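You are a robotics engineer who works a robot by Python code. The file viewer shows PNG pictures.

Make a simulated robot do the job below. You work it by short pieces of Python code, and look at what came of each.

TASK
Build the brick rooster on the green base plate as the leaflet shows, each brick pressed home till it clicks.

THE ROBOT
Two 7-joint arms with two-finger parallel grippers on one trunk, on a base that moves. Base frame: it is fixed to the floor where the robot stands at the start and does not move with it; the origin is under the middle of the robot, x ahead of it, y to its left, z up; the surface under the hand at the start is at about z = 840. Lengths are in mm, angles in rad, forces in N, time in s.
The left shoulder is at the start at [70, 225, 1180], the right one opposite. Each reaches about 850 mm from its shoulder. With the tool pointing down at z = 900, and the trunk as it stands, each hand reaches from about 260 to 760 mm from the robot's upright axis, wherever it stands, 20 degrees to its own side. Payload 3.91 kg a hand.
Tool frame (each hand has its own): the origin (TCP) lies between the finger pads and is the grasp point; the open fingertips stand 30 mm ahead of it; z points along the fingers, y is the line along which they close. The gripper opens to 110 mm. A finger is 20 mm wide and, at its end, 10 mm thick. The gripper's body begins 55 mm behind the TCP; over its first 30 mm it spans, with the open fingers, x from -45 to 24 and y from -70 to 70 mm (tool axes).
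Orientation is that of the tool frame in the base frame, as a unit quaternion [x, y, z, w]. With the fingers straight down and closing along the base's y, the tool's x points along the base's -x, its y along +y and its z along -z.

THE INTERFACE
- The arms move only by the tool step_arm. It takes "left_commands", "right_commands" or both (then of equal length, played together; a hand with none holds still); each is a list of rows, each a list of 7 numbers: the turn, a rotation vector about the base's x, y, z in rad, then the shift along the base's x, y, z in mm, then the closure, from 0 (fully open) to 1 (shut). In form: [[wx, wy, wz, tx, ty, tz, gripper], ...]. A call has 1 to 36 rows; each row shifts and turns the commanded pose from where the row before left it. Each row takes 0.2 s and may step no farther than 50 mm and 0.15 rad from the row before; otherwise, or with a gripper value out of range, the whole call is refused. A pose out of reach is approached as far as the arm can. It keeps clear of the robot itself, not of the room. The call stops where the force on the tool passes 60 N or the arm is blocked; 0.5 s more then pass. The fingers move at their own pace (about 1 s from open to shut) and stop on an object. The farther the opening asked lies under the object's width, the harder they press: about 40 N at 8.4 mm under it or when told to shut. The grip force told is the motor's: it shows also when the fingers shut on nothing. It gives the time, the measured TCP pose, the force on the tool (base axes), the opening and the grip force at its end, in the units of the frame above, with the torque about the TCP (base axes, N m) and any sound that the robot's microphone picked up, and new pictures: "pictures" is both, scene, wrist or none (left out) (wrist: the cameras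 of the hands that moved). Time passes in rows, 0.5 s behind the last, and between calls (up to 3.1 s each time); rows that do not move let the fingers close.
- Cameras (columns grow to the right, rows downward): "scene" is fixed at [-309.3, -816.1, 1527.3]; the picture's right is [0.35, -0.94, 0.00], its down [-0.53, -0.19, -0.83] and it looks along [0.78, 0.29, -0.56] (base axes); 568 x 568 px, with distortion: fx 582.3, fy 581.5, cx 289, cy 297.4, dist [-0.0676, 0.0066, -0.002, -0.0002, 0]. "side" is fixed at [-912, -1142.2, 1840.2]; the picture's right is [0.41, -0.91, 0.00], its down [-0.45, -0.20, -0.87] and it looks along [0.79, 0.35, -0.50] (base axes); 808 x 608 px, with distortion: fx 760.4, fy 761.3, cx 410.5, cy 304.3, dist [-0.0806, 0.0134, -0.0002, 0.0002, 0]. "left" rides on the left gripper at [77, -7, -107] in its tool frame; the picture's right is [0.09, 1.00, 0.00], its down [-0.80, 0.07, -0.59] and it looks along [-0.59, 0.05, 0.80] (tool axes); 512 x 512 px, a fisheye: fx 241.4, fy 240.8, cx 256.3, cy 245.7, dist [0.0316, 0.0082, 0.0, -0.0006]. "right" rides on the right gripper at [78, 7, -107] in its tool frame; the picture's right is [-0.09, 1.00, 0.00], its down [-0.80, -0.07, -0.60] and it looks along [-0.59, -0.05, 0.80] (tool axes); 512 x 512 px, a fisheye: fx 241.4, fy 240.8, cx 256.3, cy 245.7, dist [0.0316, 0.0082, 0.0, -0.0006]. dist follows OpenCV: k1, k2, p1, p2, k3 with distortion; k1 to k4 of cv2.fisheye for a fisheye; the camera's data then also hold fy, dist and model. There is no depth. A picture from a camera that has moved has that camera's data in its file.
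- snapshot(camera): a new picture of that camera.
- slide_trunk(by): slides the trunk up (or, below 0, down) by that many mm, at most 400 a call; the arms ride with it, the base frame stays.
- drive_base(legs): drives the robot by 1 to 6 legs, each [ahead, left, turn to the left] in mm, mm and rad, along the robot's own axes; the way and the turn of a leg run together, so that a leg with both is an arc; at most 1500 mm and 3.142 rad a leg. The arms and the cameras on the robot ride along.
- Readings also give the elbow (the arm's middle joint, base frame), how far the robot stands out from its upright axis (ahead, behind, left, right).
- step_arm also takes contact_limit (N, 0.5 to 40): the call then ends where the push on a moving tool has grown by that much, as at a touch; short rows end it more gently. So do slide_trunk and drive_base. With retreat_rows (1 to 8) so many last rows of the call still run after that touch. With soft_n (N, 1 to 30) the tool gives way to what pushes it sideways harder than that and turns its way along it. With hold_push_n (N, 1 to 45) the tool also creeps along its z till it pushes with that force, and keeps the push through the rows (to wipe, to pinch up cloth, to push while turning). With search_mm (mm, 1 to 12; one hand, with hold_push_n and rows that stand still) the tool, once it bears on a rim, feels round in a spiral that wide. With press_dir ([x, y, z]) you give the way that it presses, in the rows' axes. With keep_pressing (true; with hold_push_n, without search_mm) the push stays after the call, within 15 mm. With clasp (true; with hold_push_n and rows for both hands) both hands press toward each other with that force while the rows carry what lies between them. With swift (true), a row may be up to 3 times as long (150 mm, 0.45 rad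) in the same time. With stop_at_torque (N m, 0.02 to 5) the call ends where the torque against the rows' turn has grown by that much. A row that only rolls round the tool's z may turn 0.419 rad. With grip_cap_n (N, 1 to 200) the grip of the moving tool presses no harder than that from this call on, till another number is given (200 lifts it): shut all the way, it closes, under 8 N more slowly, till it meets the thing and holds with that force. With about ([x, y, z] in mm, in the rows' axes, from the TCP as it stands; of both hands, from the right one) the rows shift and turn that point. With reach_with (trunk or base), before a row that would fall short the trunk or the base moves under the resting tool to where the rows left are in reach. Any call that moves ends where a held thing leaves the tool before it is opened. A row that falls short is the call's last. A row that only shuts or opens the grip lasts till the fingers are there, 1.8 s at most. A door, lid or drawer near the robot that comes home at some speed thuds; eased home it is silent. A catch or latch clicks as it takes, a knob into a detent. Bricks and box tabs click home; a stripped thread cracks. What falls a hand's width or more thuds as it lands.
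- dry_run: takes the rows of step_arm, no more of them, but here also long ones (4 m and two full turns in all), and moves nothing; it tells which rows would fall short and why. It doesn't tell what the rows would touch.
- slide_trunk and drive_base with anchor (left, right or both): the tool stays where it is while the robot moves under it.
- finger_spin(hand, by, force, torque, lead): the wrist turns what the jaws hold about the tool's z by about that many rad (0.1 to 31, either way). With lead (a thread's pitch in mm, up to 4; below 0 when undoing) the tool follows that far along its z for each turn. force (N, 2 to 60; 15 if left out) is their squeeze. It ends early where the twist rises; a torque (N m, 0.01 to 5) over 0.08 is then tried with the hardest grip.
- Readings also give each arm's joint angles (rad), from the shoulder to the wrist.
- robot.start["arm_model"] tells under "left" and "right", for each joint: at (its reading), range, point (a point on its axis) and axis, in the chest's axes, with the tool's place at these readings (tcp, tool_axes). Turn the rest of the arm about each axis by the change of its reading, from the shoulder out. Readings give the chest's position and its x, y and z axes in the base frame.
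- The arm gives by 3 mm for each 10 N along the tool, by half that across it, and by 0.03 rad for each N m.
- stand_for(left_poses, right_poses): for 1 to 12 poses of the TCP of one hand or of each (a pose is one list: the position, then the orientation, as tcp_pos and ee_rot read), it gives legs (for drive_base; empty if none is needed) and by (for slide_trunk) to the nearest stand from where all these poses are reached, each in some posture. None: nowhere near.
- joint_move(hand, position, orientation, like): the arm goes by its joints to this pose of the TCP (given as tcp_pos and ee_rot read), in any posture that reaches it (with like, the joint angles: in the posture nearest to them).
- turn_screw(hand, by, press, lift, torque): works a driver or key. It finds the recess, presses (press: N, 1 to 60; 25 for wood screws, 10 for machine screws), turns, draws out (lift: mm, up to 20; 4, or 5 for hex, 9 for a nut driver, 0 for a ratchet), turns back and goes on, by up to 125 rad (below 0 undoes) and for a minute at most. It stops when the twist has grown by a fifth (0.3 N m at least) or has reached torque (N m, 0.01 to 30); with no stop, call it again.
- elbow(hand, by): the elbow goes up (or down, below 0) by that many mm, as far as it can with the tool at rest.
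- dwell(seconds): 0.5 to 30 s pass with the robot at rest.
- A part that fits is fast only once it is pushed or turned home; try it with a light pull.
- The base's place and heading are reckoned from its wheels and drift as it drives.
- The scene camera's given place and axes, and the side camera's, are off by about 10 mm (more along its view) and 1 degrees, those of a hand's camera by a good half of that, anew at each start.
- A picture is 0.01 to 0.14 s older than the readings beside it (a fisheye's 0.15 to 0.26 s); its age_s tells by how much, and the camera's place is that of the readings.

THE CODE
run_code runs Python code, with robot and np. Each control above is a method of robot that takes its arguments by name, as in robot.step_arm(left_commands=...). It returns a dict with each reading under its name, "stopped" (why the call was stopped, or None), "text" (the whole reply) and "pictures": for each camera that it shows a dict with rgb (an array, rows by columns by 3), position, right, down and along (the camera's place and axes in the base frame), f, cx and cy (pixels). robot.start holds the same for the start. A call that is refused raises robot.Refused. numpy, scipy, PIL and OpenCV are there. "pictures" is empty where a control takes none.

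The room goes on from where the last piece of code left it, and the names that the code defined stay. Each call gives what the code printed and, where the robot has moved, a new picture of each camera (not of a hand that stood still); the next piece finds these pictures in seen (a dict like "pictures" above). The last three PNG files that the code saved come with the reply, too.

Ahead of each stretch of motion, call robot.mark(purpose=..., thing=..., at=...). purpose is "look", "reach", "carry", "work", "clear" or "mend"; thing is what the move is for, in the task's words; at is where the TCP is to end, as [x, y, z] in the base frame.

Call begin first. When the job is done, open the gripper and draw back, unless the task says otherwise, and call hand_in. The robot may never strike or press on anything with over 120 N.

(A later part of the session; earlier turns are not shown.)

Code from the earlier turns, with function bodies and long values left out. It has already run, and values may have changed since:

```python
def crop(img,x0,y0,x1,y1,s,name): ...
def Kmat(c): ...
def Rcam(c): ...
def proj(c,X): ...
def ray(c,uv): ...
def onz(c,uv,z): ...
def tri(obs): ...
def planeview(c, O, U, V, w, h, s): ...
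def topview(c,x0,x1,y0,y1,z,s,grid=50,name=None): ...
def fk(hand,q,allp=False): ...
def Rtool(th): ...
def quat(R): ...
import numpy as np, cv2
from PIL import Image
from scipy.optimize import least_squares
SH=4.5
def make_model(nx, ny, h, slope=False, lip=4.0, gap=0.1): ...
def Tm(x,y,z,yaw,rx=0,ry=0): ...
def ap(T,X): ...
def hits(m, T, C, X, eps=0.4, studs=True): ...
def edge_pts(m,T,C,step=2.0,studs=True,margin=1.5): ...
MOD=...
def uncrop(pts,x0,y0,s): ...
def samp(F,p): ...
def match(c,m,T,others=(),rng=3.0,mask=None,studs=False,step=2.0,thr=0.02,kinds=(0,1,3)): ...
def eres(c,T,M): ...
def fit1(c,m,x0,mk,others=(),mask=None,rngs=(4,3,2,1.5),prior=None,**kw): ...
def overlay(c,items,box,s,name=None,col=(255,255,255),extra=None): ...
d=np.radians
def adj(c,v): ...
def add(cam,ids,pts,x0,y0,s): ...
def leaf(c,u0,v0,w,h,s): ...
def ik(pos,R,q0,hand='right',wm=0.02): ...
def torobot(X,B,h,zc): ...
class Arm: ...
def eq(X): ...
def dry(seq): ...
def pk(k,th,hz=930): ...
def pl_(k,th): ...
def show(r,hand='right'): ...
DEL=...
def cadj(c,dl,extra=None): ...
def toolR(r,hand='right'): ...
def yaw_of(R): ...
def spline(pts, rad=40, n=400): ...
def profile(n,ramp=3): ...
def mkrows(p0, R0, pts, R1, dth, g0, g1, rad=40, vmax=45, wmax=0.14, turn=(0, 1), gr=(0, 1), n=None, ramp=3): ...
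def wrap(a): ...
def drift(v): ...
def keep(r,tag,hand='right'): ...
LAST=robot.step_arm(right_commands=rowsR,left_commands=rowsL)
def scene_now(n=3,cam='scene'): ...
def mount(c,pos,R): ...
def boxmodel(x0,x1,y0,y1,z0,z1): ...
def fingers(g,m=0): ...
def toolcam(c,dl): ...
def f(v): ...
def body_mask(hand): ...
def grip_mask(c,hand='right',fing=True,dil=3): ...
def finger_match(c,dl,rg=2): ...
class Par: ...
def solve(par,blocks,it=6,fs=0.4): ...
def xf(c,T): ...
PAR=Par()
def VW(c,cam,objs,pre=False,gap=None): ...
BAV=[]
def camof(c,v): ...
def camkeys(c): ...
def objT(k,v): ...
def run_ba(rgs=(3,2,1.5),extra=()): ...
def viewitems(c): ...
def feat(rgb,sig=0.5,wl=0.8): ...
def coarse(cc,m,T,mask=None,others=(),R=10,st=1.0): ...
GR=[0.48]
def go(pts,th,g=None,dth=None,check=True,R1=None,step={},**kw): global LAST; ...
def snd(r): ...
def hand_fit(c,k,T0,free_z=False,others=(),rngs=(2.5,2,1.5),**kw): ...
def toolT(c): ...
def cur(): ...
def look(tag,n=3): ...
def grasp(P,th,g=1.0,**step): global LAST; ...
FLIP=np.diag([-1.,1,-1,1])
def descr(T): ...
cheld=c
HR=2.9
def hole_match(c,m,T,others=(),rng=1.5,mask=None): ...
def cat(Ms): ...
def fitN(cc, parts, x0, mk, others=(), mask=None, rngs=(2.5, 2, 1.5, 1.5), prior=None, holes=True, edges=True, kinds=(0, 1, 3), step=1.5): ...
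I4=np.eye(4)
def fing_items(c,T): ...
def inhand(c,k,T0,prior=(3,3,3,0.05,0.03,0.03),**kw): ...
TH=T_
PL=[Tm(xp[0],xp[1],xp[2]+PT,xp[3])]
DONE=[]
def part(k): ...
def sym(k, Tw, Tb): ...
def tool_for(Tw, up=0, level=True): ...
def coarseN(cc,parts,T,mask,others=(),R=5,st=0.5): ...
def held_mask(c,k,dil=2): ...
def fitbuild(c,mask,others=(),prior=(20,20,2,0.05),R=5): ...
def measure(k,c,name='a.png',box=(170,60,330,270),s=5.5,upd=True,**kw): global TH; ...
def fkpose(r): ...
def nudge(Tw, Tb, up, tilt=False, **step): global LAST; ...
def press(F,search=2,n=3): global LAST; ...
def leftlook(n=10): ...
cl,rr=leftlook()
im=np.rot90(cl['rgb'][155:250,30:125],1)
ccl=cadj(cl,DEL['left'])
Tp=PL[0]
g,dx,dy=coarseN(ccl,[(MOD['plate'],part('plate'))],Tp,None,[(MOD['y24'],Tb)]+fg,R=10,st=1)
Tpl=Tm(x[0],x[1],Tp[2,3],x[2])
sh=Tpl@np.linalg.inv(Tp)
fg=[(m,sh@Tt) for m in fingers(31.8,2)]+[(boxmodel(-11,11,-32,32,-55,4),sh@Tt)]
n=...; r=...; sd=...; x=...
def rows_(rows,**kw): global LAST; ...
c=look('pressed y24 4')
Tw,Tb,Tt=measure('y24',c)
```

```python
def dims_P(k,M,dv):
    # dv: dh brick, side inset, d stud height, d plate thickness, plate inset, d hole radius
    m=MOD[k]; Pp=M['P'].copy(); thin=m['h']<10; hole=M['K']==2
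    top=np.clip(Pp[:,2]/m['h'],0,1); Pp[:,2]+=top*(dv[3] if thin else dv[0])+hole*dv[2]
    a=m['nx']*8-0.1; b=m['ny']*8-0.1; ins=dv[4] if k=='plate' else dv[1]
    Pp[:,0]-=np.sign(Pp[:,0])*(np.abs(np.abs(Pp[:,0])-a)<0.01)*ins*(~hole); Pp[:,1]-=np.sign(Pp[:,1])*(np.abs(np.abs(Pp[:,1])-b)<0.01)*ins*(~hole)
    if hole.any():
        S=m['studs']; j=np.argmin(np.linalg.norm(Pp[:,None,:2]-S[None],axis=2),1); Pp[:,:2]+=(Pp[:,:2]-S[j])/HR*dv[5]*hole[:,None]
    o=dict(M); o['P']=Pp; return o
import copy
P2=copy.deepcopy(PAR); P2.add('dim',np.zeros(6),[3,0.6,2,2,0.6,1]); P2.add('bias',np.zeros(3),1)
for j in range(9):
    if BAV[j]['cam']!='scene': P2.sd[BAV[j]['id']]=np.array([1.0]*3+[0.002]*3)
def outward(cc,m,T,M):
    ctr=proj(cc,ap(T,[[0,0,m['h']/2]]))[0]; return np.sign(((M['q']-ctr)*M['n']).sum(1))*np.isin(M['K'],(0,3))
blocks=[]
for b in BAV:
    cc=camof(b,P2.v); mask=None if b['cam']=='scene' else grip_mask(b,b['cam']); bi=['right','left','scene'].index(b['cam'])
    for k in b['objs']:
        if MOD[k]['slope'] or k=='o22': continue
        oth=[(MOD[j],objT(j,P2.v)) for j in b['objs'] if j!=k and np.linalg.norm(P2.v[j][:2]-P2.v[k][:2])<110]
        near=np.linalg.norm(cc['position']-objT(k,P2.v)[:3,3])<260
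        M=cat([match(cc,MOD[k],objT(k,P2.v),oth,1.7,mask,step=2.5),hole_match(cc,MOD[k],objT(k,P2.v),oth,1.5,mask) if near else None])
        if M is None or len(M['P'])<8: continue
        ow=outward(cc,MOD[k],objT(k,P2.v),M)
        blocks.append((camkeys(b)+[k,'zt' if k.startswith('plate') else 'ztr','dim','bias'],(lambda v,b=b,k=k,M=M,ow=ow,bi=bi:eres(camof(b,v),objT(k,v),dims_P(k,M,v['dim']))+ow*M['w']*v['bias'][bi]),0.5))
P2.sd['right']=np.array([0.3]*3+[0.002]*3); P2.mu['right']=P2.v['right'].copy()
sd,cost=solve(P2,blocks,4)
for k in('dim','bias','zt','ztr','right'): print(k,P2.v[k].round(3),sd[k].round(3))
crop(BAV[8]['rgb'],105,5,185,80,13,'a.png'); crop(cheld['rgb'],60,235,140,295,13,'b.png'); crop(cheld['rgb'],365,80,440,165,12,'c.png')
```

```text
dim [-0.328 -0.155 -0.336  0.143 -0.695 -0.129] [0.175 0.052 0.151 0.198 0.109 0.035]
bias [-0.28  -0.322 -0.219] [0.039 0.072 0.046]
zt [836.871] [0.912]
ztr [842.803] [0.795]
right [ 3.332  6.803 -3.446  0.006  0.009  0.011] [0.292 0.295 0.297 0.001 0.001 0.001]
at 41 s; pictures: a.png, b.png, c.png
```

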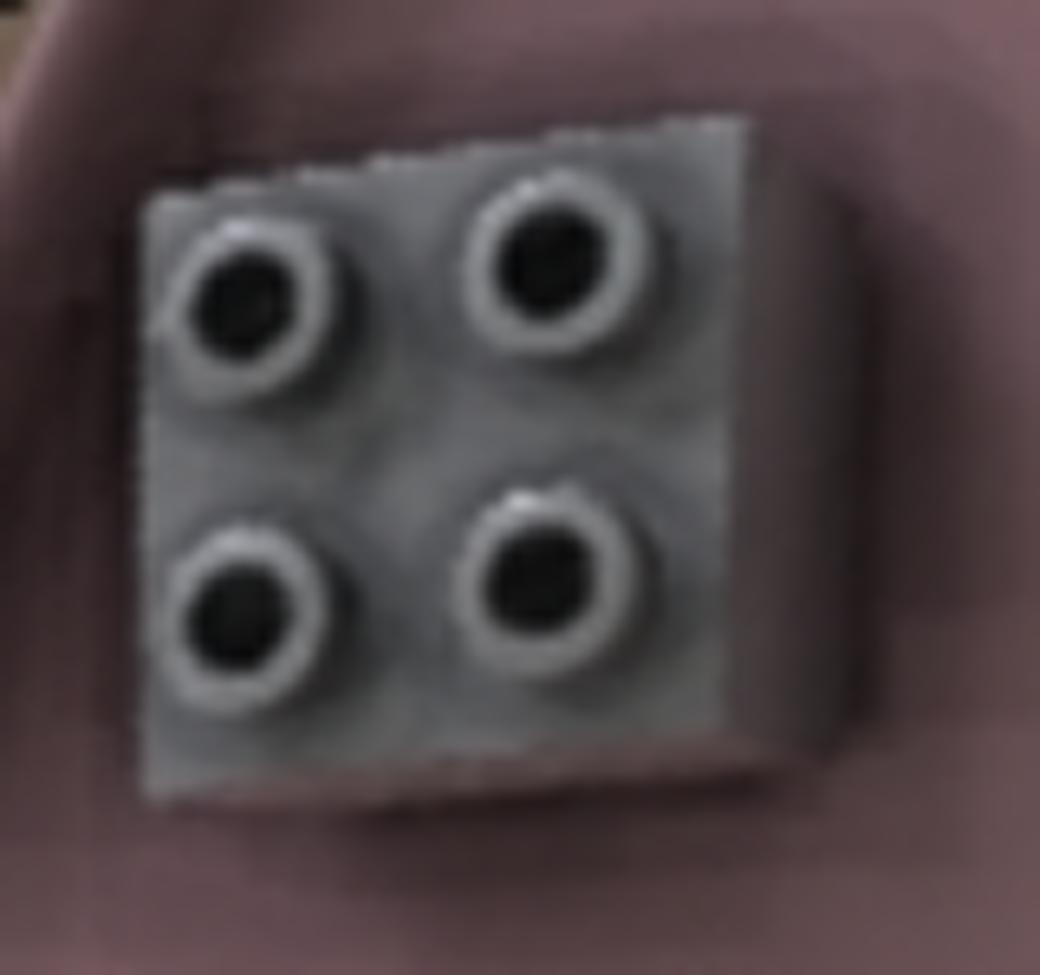

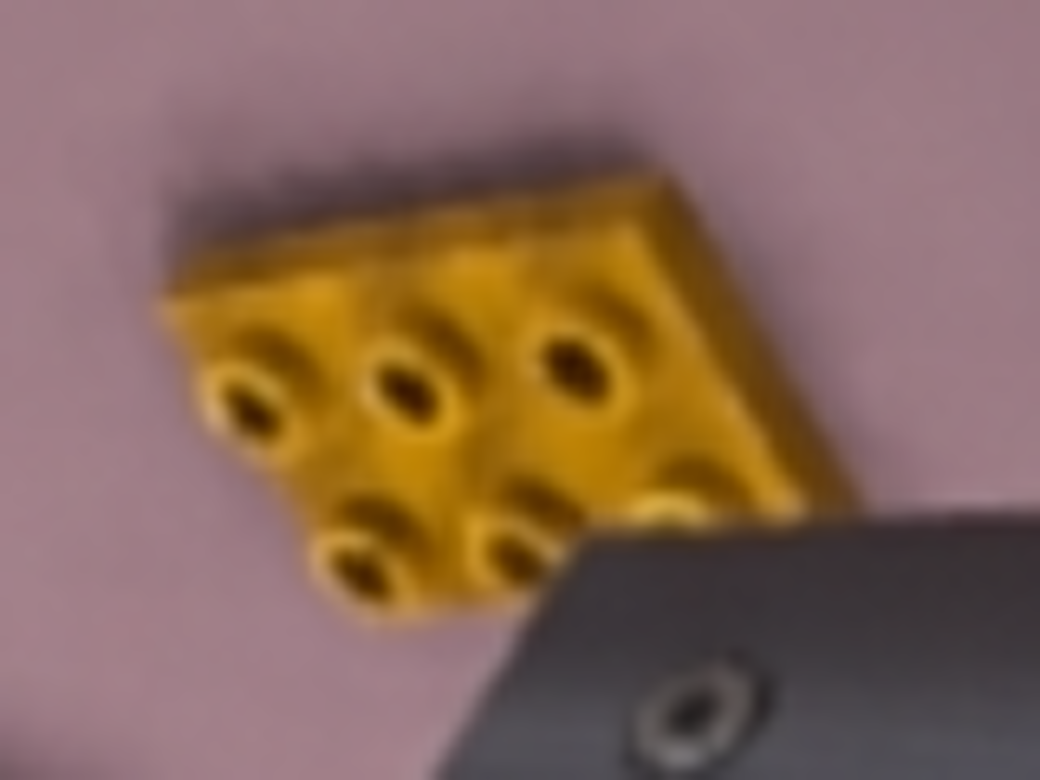

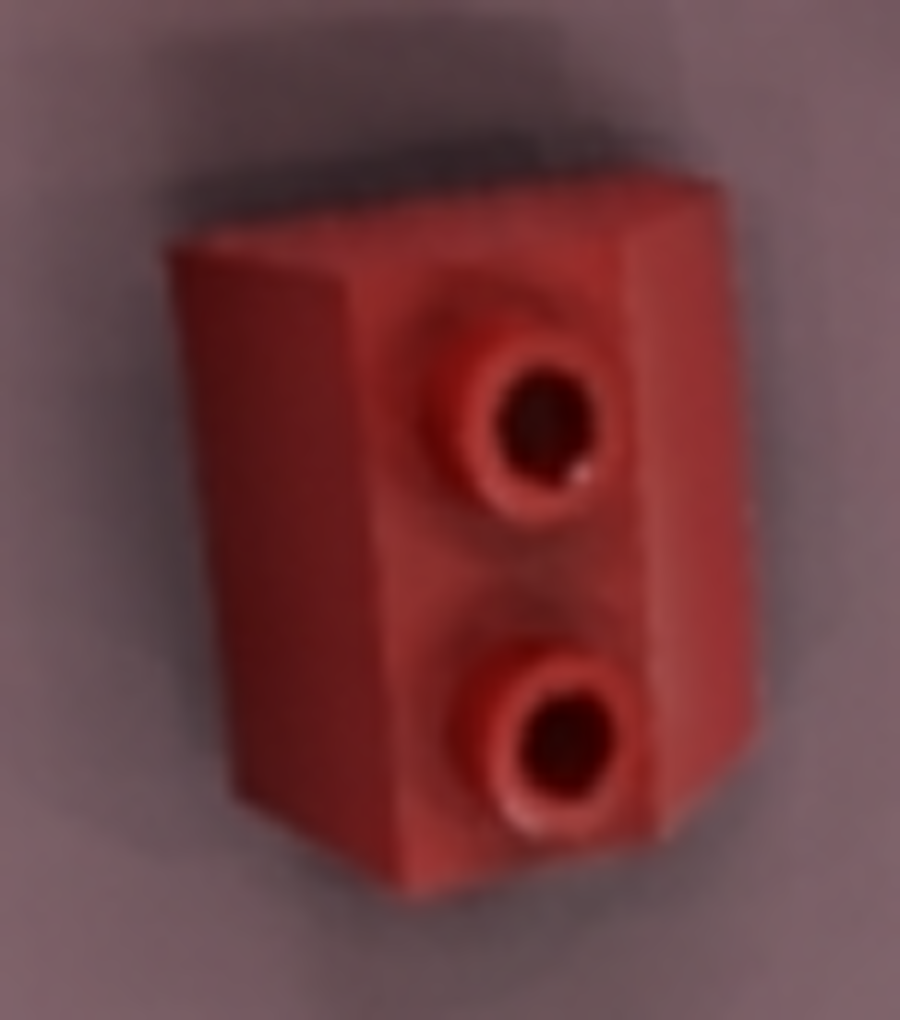

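```python
def jointgap(c,k,holes=True,edges=True,free=(2,),bias=True,Tb=None):
    cc=cadj(c,DEL['right']); Tt=toolT(c); Tb=Tt@TH if Tb is None else Tb; Tp=PL[0]; parts=[(MOD[j],part(j)) for j in ['plate']+DONE]
    Tw=sym(k,Tp@part(k),Tb); rel=np.linalg.inv(Tp)@Tw
    _,_,_,_,Mb=fitN(cc,[(MOD[k],I4)],np.zeros(6),lambda v:Tb@Tm(*v),fing_items(c,Tt),body_mask('right')>0,rngs=(1.5,1.5),prior=[6,6,6,.1,.06,.06],holes=holes,edges=edges)
    _,_,_,_,Mp=fitN(cc,parts,np.zeros(6),lambda v:Tp@Tm(*v),[(MOD[k],Tb)],held_mask(c,k),rngs=(1.5,1.5),prior=[6,6,6,.1,.06,.06],holes=holes,edges=edges)
    def out(M,T):
        ctr=proj(cc,ap(T,[M['P'].mean(0)]))[0]; return np.sign(((M['q']-ctr)*M['n']).sum(1))*np.isin(M['K'],(0,3))*M['w']
    ob,op=out(Mb,Tb),out(Mp,Tp); nf=len(free)
    def f(v):
        T=Tp@Tm(*v[:6]); e=np.zeros(6); e[list(free)]=v[6:6+nf]
        return np.r_[eres(cc,T,Mp)+op*v[-1],eres(cc,T@Tm(*e[:3],0)@rel@Tm(0,0,0,*e[3:]),Mb)+ob*v[-2],v[-2:]/(1 if bias else 1e-3)]
    s=least_squares(f,np.zeros(8+nf),loss='soft_l1',f_scale=0.3); sd=np.sqrt(np.diag(np.linalg.pinv(s.jac.T@s.jac)))*0.4
    print('holes',holes,'edges',edges,'free',free,s.x[6:6+nf].round(3),'+-',sd[6:6+nf].round(3),'plate tilt deg',np.degrees(s.x[4:6]).round(2),'bias',s.x[-2:].round(2),'cost',round(s.cost,2))
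    return s.x[6:6+nf]
c=look('pressed y24 5',8)
for hh,ee in((True,True),(True,False),(False,True)):
    for fr in((),(2,),(0,1,2),(0,1,2,3,4,5)): jointgap(c,'y24',hh,ee,fr)
```

```text
holes True edges True free () [] +- [] plate tilt deg [0.05 0.3 ] bias [-0.12 -0.6 ] cost 13.78
holes True edges True free (2,) [0.876] +- [0.197] plate tilt deg [0.14 0.31] bias [-0.1  -0.36] cost 12.22
holes True edges True free (0, 1, 2) [-0.429  0.323 -0.08 ] +- [0.185 0.094 0.45 ] plate tilt deg [0.69 0.54] bias [ 0.06 -0.42] cost 11.13
holes True edges True free (0, 1, 2, 3, 4, 5) [-0.531  0.12  -0.011  0.005 -0.014  0.007] +- [0.203 0.124 0.459 0.002 0.008 0.007] plate tilt deg [1.   0.24] bias [ 0.1  -0.43] cost 10.49
holes True edges False free () [] +- [] plate tilt deg [-0.48  0.  ] bias [0. 0.] cost 5.58
holes True edges False free (2,) [0.655] +- [0.235] plate tilt deg [-0.35  0.01] bias [0. 0.] cost 4.96
holes True edges False free (0, 1, 2) [0.096 0.298 0.833] +- [0.523 0.194 0.972] plate tilt deg [ 0.36 -0.08] bias [0. 0.] cost 4.74
holes True edges False free (0, 1, 2, 3, 4, 5) [-0.362  0.497  0.647  0.004  0.014  0.015] +- [0.727 0.37  0.978 0.004 0.019 0.019] plate tilt deg [ 0.11 -0.56] bias [0. 0.] cost 4.47
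holes False edges True free () [] +- [] plate tilt deg [-0.02  0.04] bias [-0.15 -0.72] cost 4.99
holes False edges True free (2,) [0.662] +- [0.339] plate tilt deg [0.07 0.1 ] bias [-0.13 -0.51] cost 4.68
holes False edges True free (0, 1, 2) [0.463 0.076 1.714] +- [0.399 0.181 0.944] plate tilt deg [ 0.39 -0.22] bias [-0.33 -0.53] cost 4.53
holes False edges True free (0, 1, 2, 3, 4, 5) [ 0.203  0.17   1.4    0.003 -0.026  0.008] +- [0.479 0.315 1.007 0.003 0.041 0.011] plate tilt deg [ 1.69 -0.43] bias [-0.21 -0.55] cost 4.37
at 41 s; pictures: none, as the robot has not moved
```

```python
TEXTS=[]
def snd(r):
    TEXTS.append(r['text'])
    known=('t:','left_','right_','trunk travel','robot x','stands out','chest ','left joints','right joints')
    for l in r['text'].split('\n'):
        if not l.startswith(known) or 'mean' in l and l.startswith('right'): print('   >>',l)
robot.mark(purpose='clear',thing='yellow 2x4 brick',at=[460,-145,930])
press(2,search=0,n=5)
print(LAST['chest position'])
c=look('relaxed y24'); Tw,Tb,Tt=measure('y24',c,name=None); jointgap(c,'y24')
```

```text
t 42.3 stopped None pos [459.0, -149.7, 880.1] rot [0.748, -0.664, -0.003, 0.0] F [0.2, 0.4, 1.2] T [0.07, -0.04, 0.01] gap 30.6 grip 39.7 q [1.326, 0.429, -1.745, 1.115, -1.218, -0.08, 1.384]
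   >> right_mean force: [-0.73, -0.37, 15.11]
[-38.9, -437.3, 1315.9]
held pos [ 0.66 -0.13 37.02]  turn(deg; about tool-forward, tool-y, up) [-0.28 -0.22 -0.18] 0.24 278
plate [ 459.32 -150.16  841.85] -83.65 rms 0.24 328 sd [0.07 0.05 0.19 0.  ] coarse -1.0 -4.5
brick off target (along, across, up) [-0.17 -0.01  1.38] turn deg [0.15 0.49 0.29]
holes True edges True free (2,) [0.904] +- [0.199] plate tilt deg [0.06 0.26] bias [-0.09 -0.35] cost 12.45
at 42 s; pictures: scene, right, side
```

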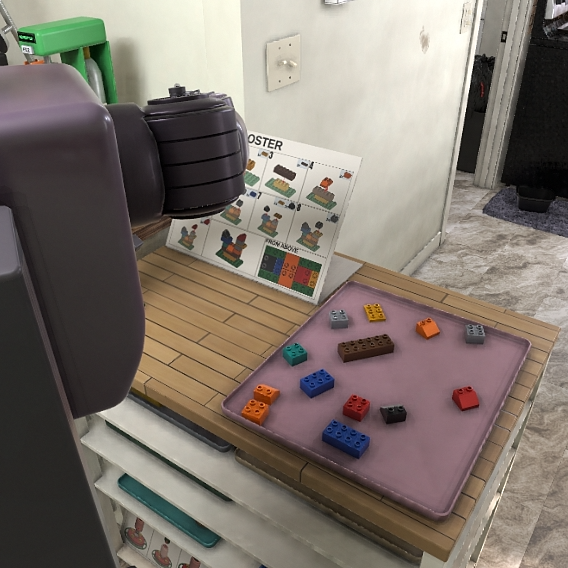

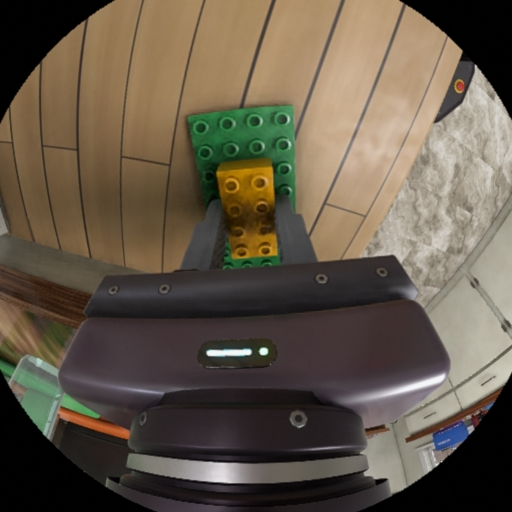

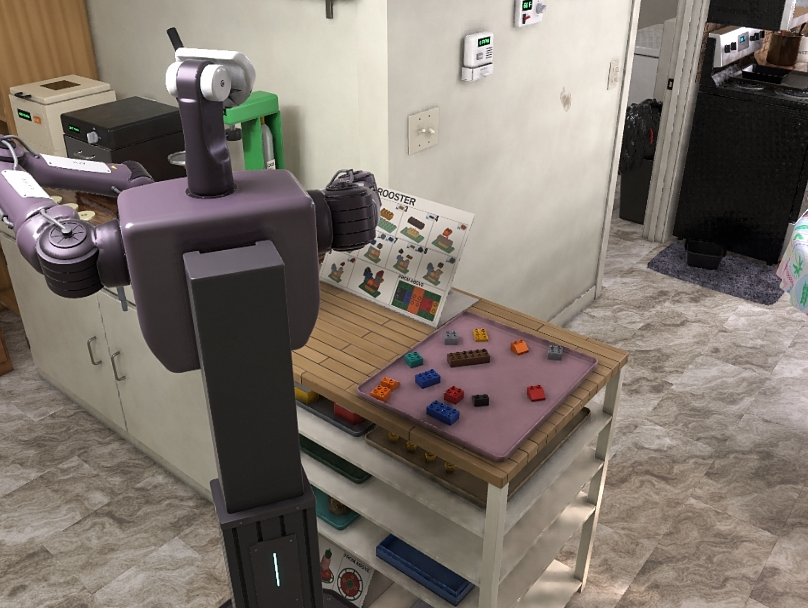

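```python
def release_to(k,th,zc,hz=908,g=0.52,via=None,dth=None,off=(0,0),up=30):
    # open, rise, and fly to the hover above brick k in one call
    global LAST
    p0,R0=cur(); v=PAR.v[k]; tgt=np.array([v[0]+off[0],v[1]+off[1],hz])
    pts=[[p0[0],p0[1],zc]]+(via or [])+[[tgt[0],tgt[1],max(hz+25,933)] if hz<930 else None]+[tgt]; pts=[p for p in pts if p is not None]
    if dth is None: dth=wrap(th-yaw_of(R0))
    L=spline([p0]+pts,25)[1][-1]
    rows=[[0,0,0,0,0,0,g]]+mkrows(p0,R0,pts,Rtool(th),dth,g,g,rad=[max(10,zc-p0[2]-up)]+[60]*(len(pts)-3)+[25],turn=((zc-p0[2])/L,0.95))
    tx=robot.dry_run(right_commands=rows)['text']
    if 'every row' not in tx: print('DRY:',tx); raise RuntimeError('not in reach')
    LAST=robot.step_arm(right_commands=rows); GR[0]=g; print(len(rows),'rows; err',(np.array(LAST['right_tcp_pos'])-tgt).round(1)); show(LAST); snd(LAST)
def locate(k,name='a.png',box=(150,100,350,280),R=6,near=()):
    c=look('pre '+k); cc=cadj(c,DEL['right']); mask=grip_mask(c); T0=objT(k,PAR.v); oth=[(MOD[j],objT(j,PAR.v)) for j in near]
    g,dx,dy=coarseN(cc,[(MOD[k],I4)],T0,mask,oth,R)
    x,r,n,sd,M=fitN(cc,[(MOD[k],I4)],[T0[0,3]+dx,T0[1,3]+dy,T0[2,3],PAR.v[k][2]],lambda v:Tm(*v),oth,mask,rngs=(3,2,1.5,1.5),prior=(20,20,2,0.5))
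    print(k,x[:3].round(2),np.degrees(x[3]).round(2),'rms',r,n,'sd',sd.round(2),'vs expected',(x[:3]-T0[:3,3]).round(1),'tool',toolT(c)[:3,3].round(1))
    if name: overlay(cc,[(MOD[k],Tm(*x))],box,5.5,name)
    return c,x
DONE.append('y24')
v=PAR.v['brown']
robot.mark(purpose='reach',thing='brown 2x6 brick',at=[float(v[0]),float(v[1]),880])
release_to('brown',v[2]+np.pi,940)
c,x=locate('brown')
cl,_=leftlook(8); crop(cl['rgb'],30,155,125,250,11,'b.png')
```

```text
18 rows; err [ 1.7  1.  -0.9]
t 47.3 stopped None pos [509.3, -660.1, 907.1] rot [0.896, -0.444, -0.001, 0.002] F [-0.2, 0.7, 0.3] T [0.0, 0.0, 0.0] gap 52.4 grip 0.0 q [1.311, 1.93, -1.906, 1.836, -0.986, -0.056, 0.035]
brown [ 505.87 -661.6   841.76] -52.9 rms 0.21 374 sd [0.07 0.1  0.26 0.  ] vs expected [-1.7 -0.5 -0.1] tool [ 508.4 -661.   907.2]
at 47 s; pictures: scene, right, side, a.png, b.png
```

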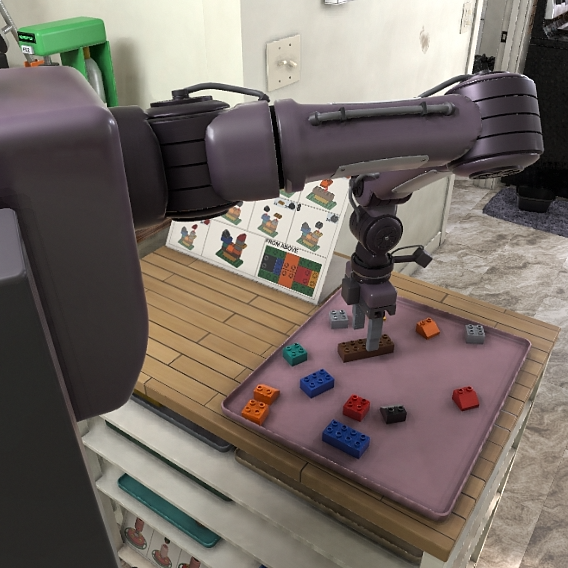

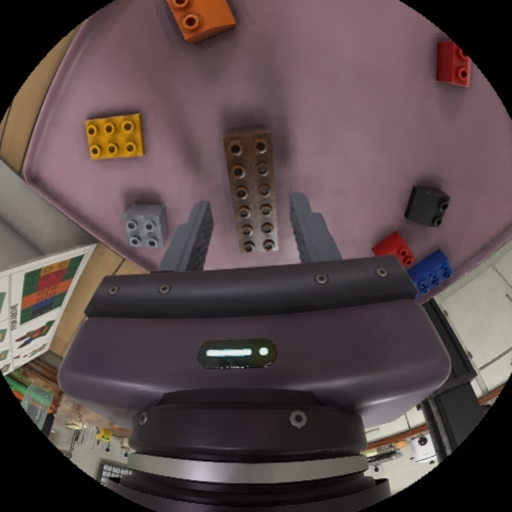

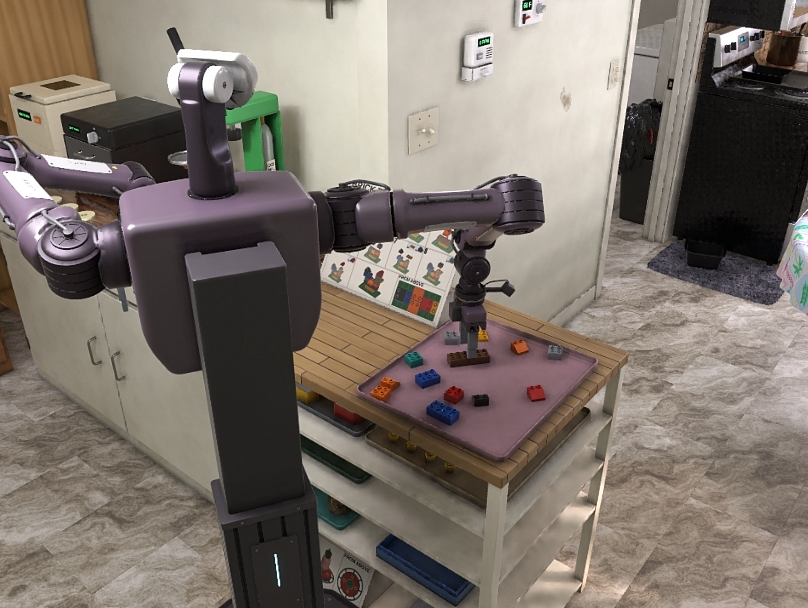

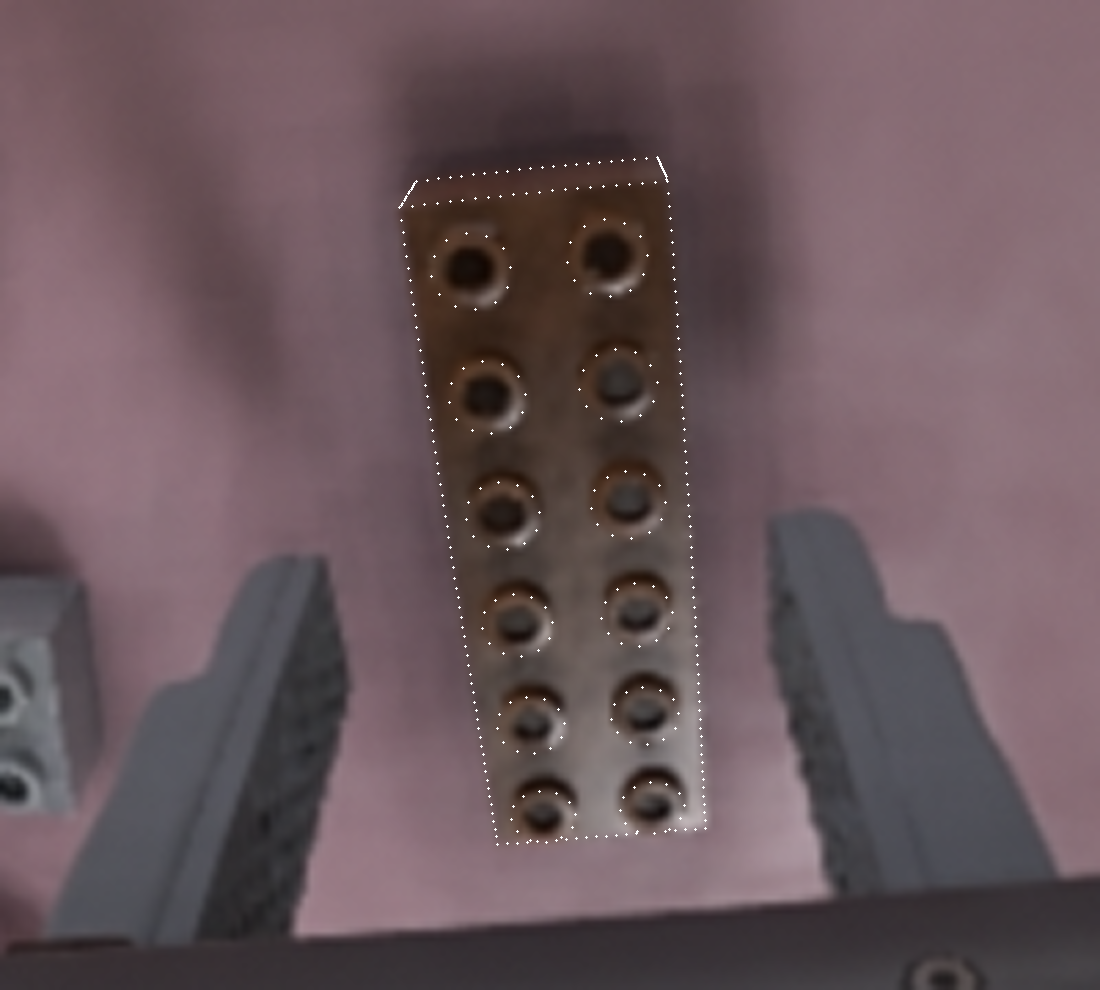

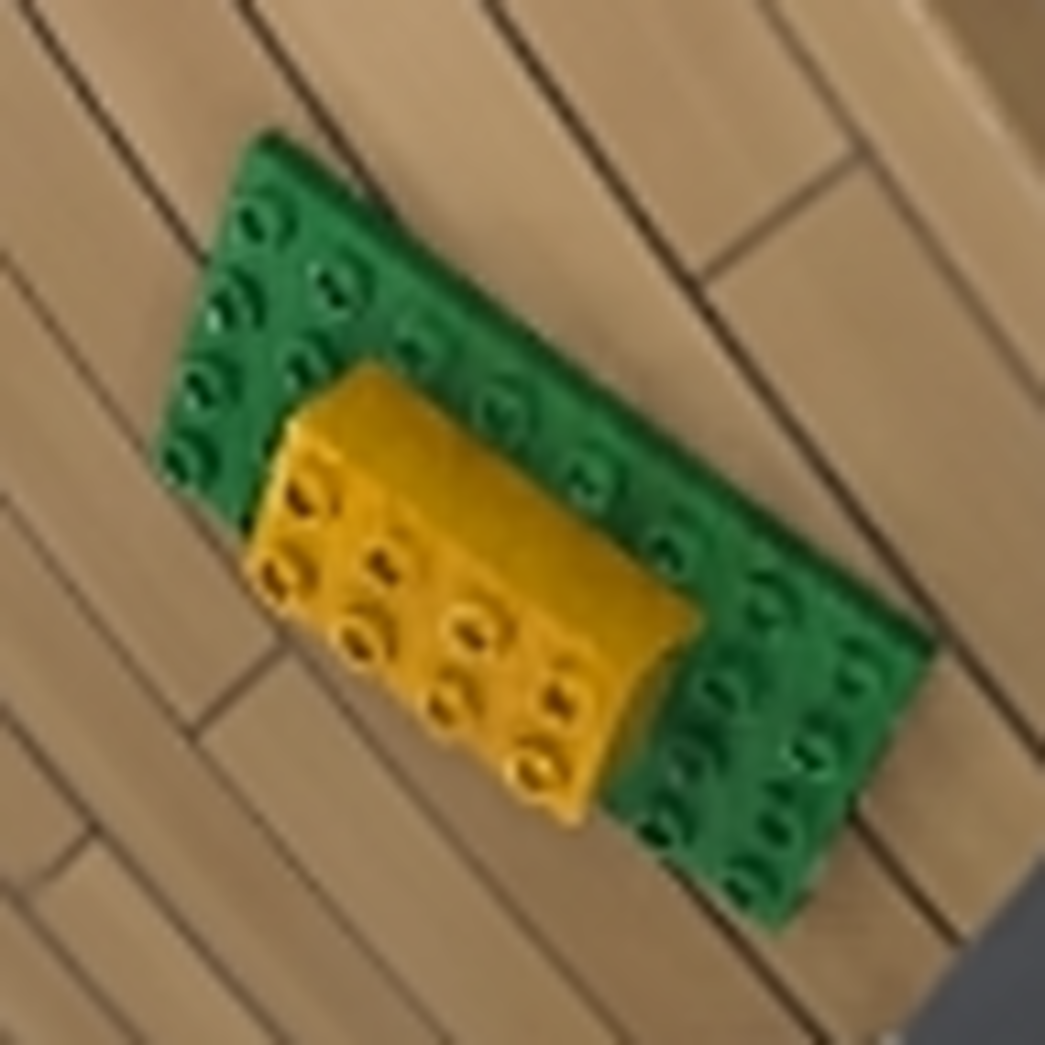

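```python
def left_fit(cl,name=None,box=(10,140,130,260)):
    ccl=cadj(cl,DEL['left']); Tp=PL[0]; parts=[(MOD[j],part(j)) for j in ['plate']+DONE]; mask=grip_mask(cl,'left')
    g,dx,dy=coarseN(ccl,parts,Tp,mask,R=10,st=1)
    x,r,n,sd,M=fitN(ccl,parts,[Tp[0,3]+dx,Tp[1,3]+dy,np.arctan2(Tp[1,0],Tp[0,0])],lambda v:Tm(v[0],v[1],842.0,v[2]),(),mask,holes=False)
    print('left view: plate',x[:2].round(1),np.degrees(x[2]).round(2),r,n); T=Tm(x[0],x[1],842.0,x[2])
    if name: overlay(ccl,[(m,T@Tq) for m,Tq in parts],box,9,name)
    return ccl,T
ccl,TL=left_fit(cl,'b.png'); CL_y24=cl
xp_,r,n,sd,M=fitN(ccl,[(MOD['plate'],part('plate'))],np.zeros(4),lambda v:TL@Tm(*v),[(MOD['y24'],TL)],None,holes=False,rngs=(1.5,1.5)); T2=TL@Tm(*xp_); print(xp_,r)
print('gap',fitN(ccl,[(MOD['y24'],I4)],[0.5],lambda v:T2@Tm(0,0,v[0],0),[(MOD['plate'],T2@part('plate'))],None,holes=False,rngs=(2,1.5,1.5))[:4])
def pick(k,x,tip,th=None,dx=0,**step):
    global TH
    TB=Tm(*x); P_=ap(TB,[dx,0,0]); th=x[3]+np.pi if th is None else th
    robot.mark(purpose='reach',thing=NAME[k],at=[float(P_[0]),float(P_[1]),float(x[2]+tip+30)])
    grasp([P_[0],P_[1],x[2]+tip+30],th,**step)
    c=look('held '+k); T0=np.linalg.inv(toolT(c))@TB
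    R=FLIP[:3,:3]@T0[:3,:3]; q=np.round(np.arctan2(R[1,0],R[0,0])/(np.pi/2))*np.pi/2
    T1=FLIP@Tm(0,0,0,q); sg=np.sign((Rtool(th).T@TB[:3,:3])[0,0]) if dx else 0; T1[:3,3]=[-dx*sg,0,tip+30]
    tc=toolcam(c,DEL['right']); g,ex,ey=coarseN(tc,[(MOD[k],I4)],T1,body_mask('right')>0,fing_items(c,I4),R=3); T1[0,3]+=ex
    TH,r,n=inhand(c,k,T1); print('expected',descr(T0)); print('held',descr(TH),r,n)
    return c
def carry(k,th,up=SH+7,zc=None,via=None,dth=None,lift=45,Tq=None):
    p0,R0=cur(); Tb=Tm(0,0,0,0); Tb[:3,:3]=Rtool(th)@TH[:3,:3]; Tw=sym(k,PL[0]@part(k),Tb); Tg=tool_for(Tw,up); tg=Tg[:3,3]; th=yaw_of(Tg[:3,:3])
    zc=tg[2]+25 if zc is None else zc
    robot.mark(purpose='carry',thing=NAME[k],at=[float(tg[0]),float(tg[1]),float(tg[2]-up)])
    pts=[[p0[0],p0[1],p0[2]+lift+10]]+(via or [])+[[tg[0],tg[1],zc],tg]
    L=spline([p0]+pts,25)[1][-1]
    go(pts,th,dth=None if dth is None else dth+wrap(th-yaw_of(R0)-dth),rad=[25]+[60]*(len(pts)-3)+[20],turn=(40/L,1-35/L))
    c=look('over '+k); return c
NAME={'y24':'yellow 2x4 brick','brown':'brown 2x6 brick','osA':'orange slope brick','osB':'orange slope brick','teal':'teal 2x2 brick','o22':'orange 2x2 brick','gA':'grey 2x2 brick','gB':'grey 2x2 brick','b23':'blue 2x3 brick','yp':'yellow 2x3 plate','blk':'black slope brick','rs':'red slope brick'}
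c=pick('brown',x,4)
c=carry('brown',d(96.4))
Tw,Tb,Tt=measure('brown',c)
```

```text
left view: plate [ 463.6 -148.9] -83.12 0.32 463
[-0.079 -0.082 -0.419  0.001] 0.2
gap (array([2.033]), 0.24, 188, array([0.158]))
t 49.5 stopped None pos [507.4, -660.4, 876.0] rot [0.896, -0.444, 0.001, -0.001] F [0.1, -0.4, 0.0] T [-0.04, -0.02, -0.02] gap 30.6 grip 39.9 q [1.279, 1.869, -1.99, 1.789, -0.864, -0.056, 0.042]
expected pos [ 0.52  0.55 33.86]  turn(deg; about tool-forward, tool-y, up) [ 0.02  0.09 -0.2 ]
held pos [ 1.72 -0.09 34.3 ]  turn(deg; about tool-forward, tool-y, up) [ 0.05 -0.61 -0.16] 0.26 314
17 rows; err [0.2 0.1 1. ] yaw err -0.19
t 54.1 stopped None pos [459.2, -148.4, 907.8] rot [0.745, -0.667, 0.0, 0.002] F [0.0, -0.4, 0.5] T [-0.02, 0.0, 0.02] gap 30.6 grip 40.2 q [1.382, 0.436, -1.761, 1.154, -1.255, -0.051, 1.428]
held pos [ 2.19  0.01 33.99]  turn(deg; about tool-forward, tool-y, up) [ 0.26  0.   -0.23] 0.26 320
plate [ 460.45 -149.82  841.7 ] -84.0 rms 0.26 282 sd [0.09 0.06 0.28 0.  ] coarse 1.0 0.5
brick off target (along, across, up) [ 0.62  0.06 11.26] turn deg [-0.4  -0.19  0.09]
at 54 s; pictures: scene, right, side, b.png, a.png
```

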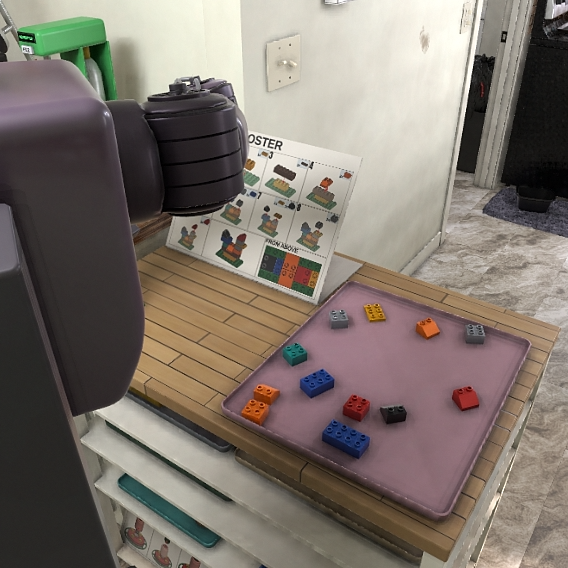

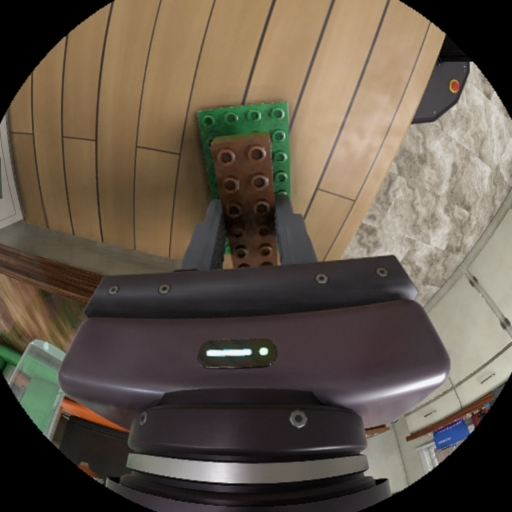

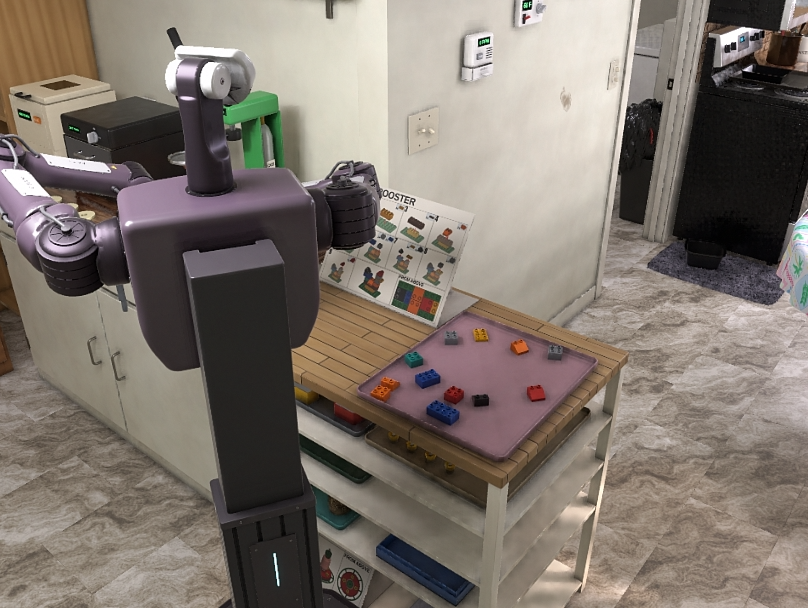

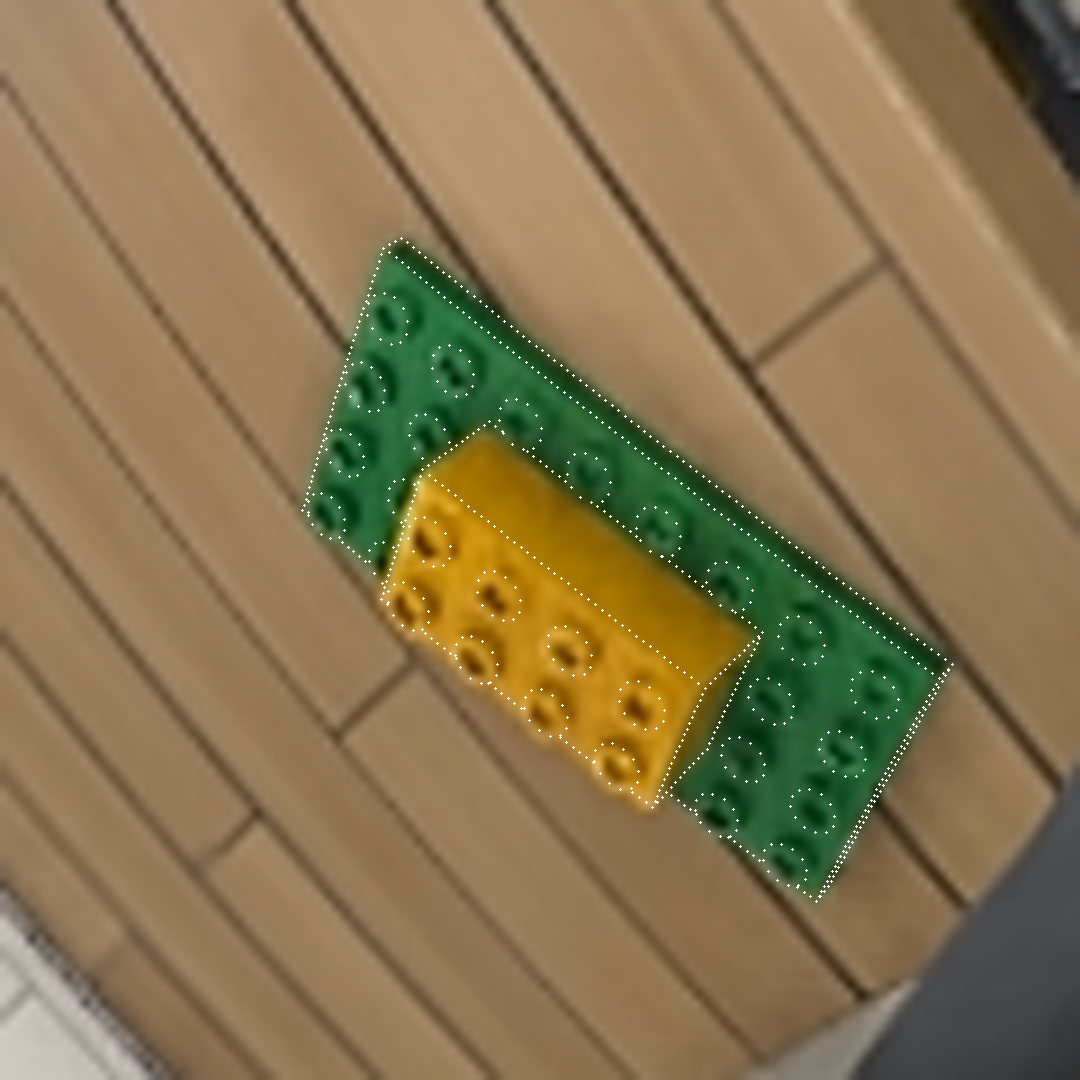

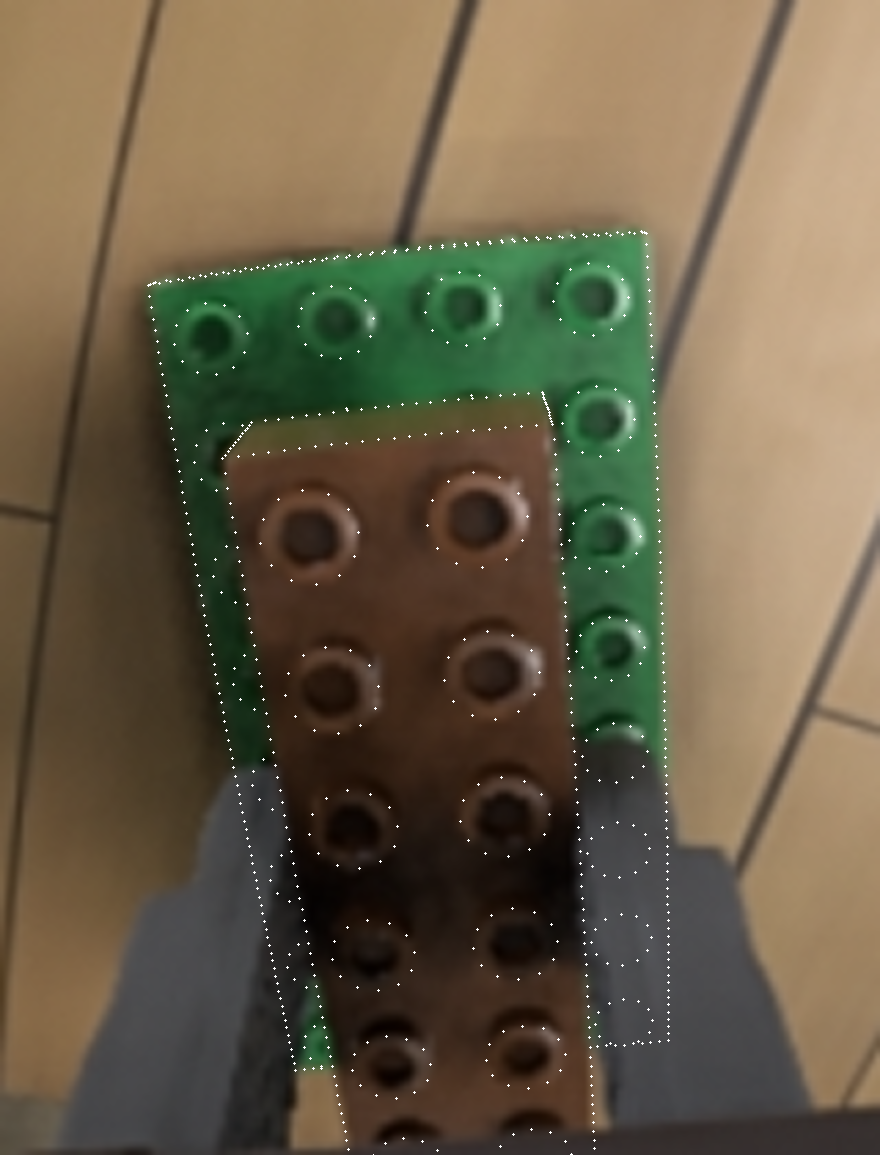

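```python
robot.mark(purpose='work',thing=NAME['brown'],at=[460,-149,896])
nudge(Tw,Tb,SH+0.7)
press(28,search=0,n=6); print(LAST['text'])
c=look('pressed brown'); Tw,Tb,Tt=measure('brown',c); jointgap(c,'brown')
```

```text
nudge [-0.13  0.61 -6.06] [ 0.    0.   -0.09]
t 54.9 stopped None pos [459.9, -147.6, 900.6] rot [0.745, -0.667, 0.0, 0.002] F [-0.5, -1.0, 0.2] T [0.01, 0.01, -0.01] gap 30.6 grip 40.7 q [1.372, 0.431, -1.765, 1.143, -1.244, -0.054, 1.424]
t 56.2 stopped None pos [459.9, -148.3, 896.7] rot [0.745, -0.668, 0.0, -0.001] F [-3.3, -7.2, 29.0] T [-0.11, 0.03, -0.07] gap 30.6 grip 39.3 q [1.358, 0.414, -1.766, 1.101, -1.232, -0.049, 1.403]
   >> right_mean force: [-1.62, -3.1, 17.3]
   >> heard: click, click
t: 56.2
left_tcp_pos: [195.9, -20.2, 1031.0]
left_ee_rot: [-0.395, 0.918, 0.0, -0.001]
left_ft_force: [0.3, 0.6, 0.4]
left_mean force: [0.0, -0.07, 0.24]
left_ft_torque: [-0.02, 0.0, -0.02]
left_finger_gap: 109.9
left_grasp_force: 0.1
left_joint angles: [1.927, 0.463, -2.119, 1.773, -1.134, 0.234, 2.845]
left_elbow: [-63.1, 36.8, 1405.7]
right_tcp_pos: [459.9, -148.3, 896.7]
right_ee_rot: [0.745, -0.668, 0.0, -0.001]
right_ft_force: [-3.3, -7.2, 29.0]
right_mean force: [-1.62, -3.1, 17.3]
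right_ft_torque: [-0.11, 0.03, -0.07]
right_finger_gap: 30.6
right_grasp_force: 39.3
right_joint angles: [1.358, 0.414, -1.766, 1.101, -1.232, -0.049, 1.403]
right_elbow: [430.4, -417.5, 1257.0]
right joints allow a turn about the tool's z of: [1.745, -4.887]
trunk travel left (down, up): [-812.0, 128.0]
robot x, y, heading: [-41.3, -445.4, 0.816]
stands out: [618.0, 265.0, 419.0, 402.0]
chest position: [-43.2, -441.9, 1319.1]
chest axes: [[0.6876, 0.7261, -0.0007], [-0.7261, 0.6876, -0.0004], [0.0002, 0.0008, 1.0]]
heard: click, click
held pos [ 2.1  -0.22 33.99]  turn(deg; about tool-forward, tool-y, up) [-0.37 -0.13 -0.25] 0.26 319
plate [ 459.32 -149.2   841.19] -83.99 rms 0.28 285 sd [0.08 0.06 0.25 0.  ] coarse -1.0 0.5
brick off target (along, across, up) [-0.14  0.09  0.44] turn deg [ 0.41 -0.01  0.02]
holes True edges True free (2,) [-0.085] +- [0.301] plate tilt deg [ 0.08 -0.22] bias [-0.14 -0.38] cost 14.23
at 56 s; pictures: scene, right, side, a.png
```

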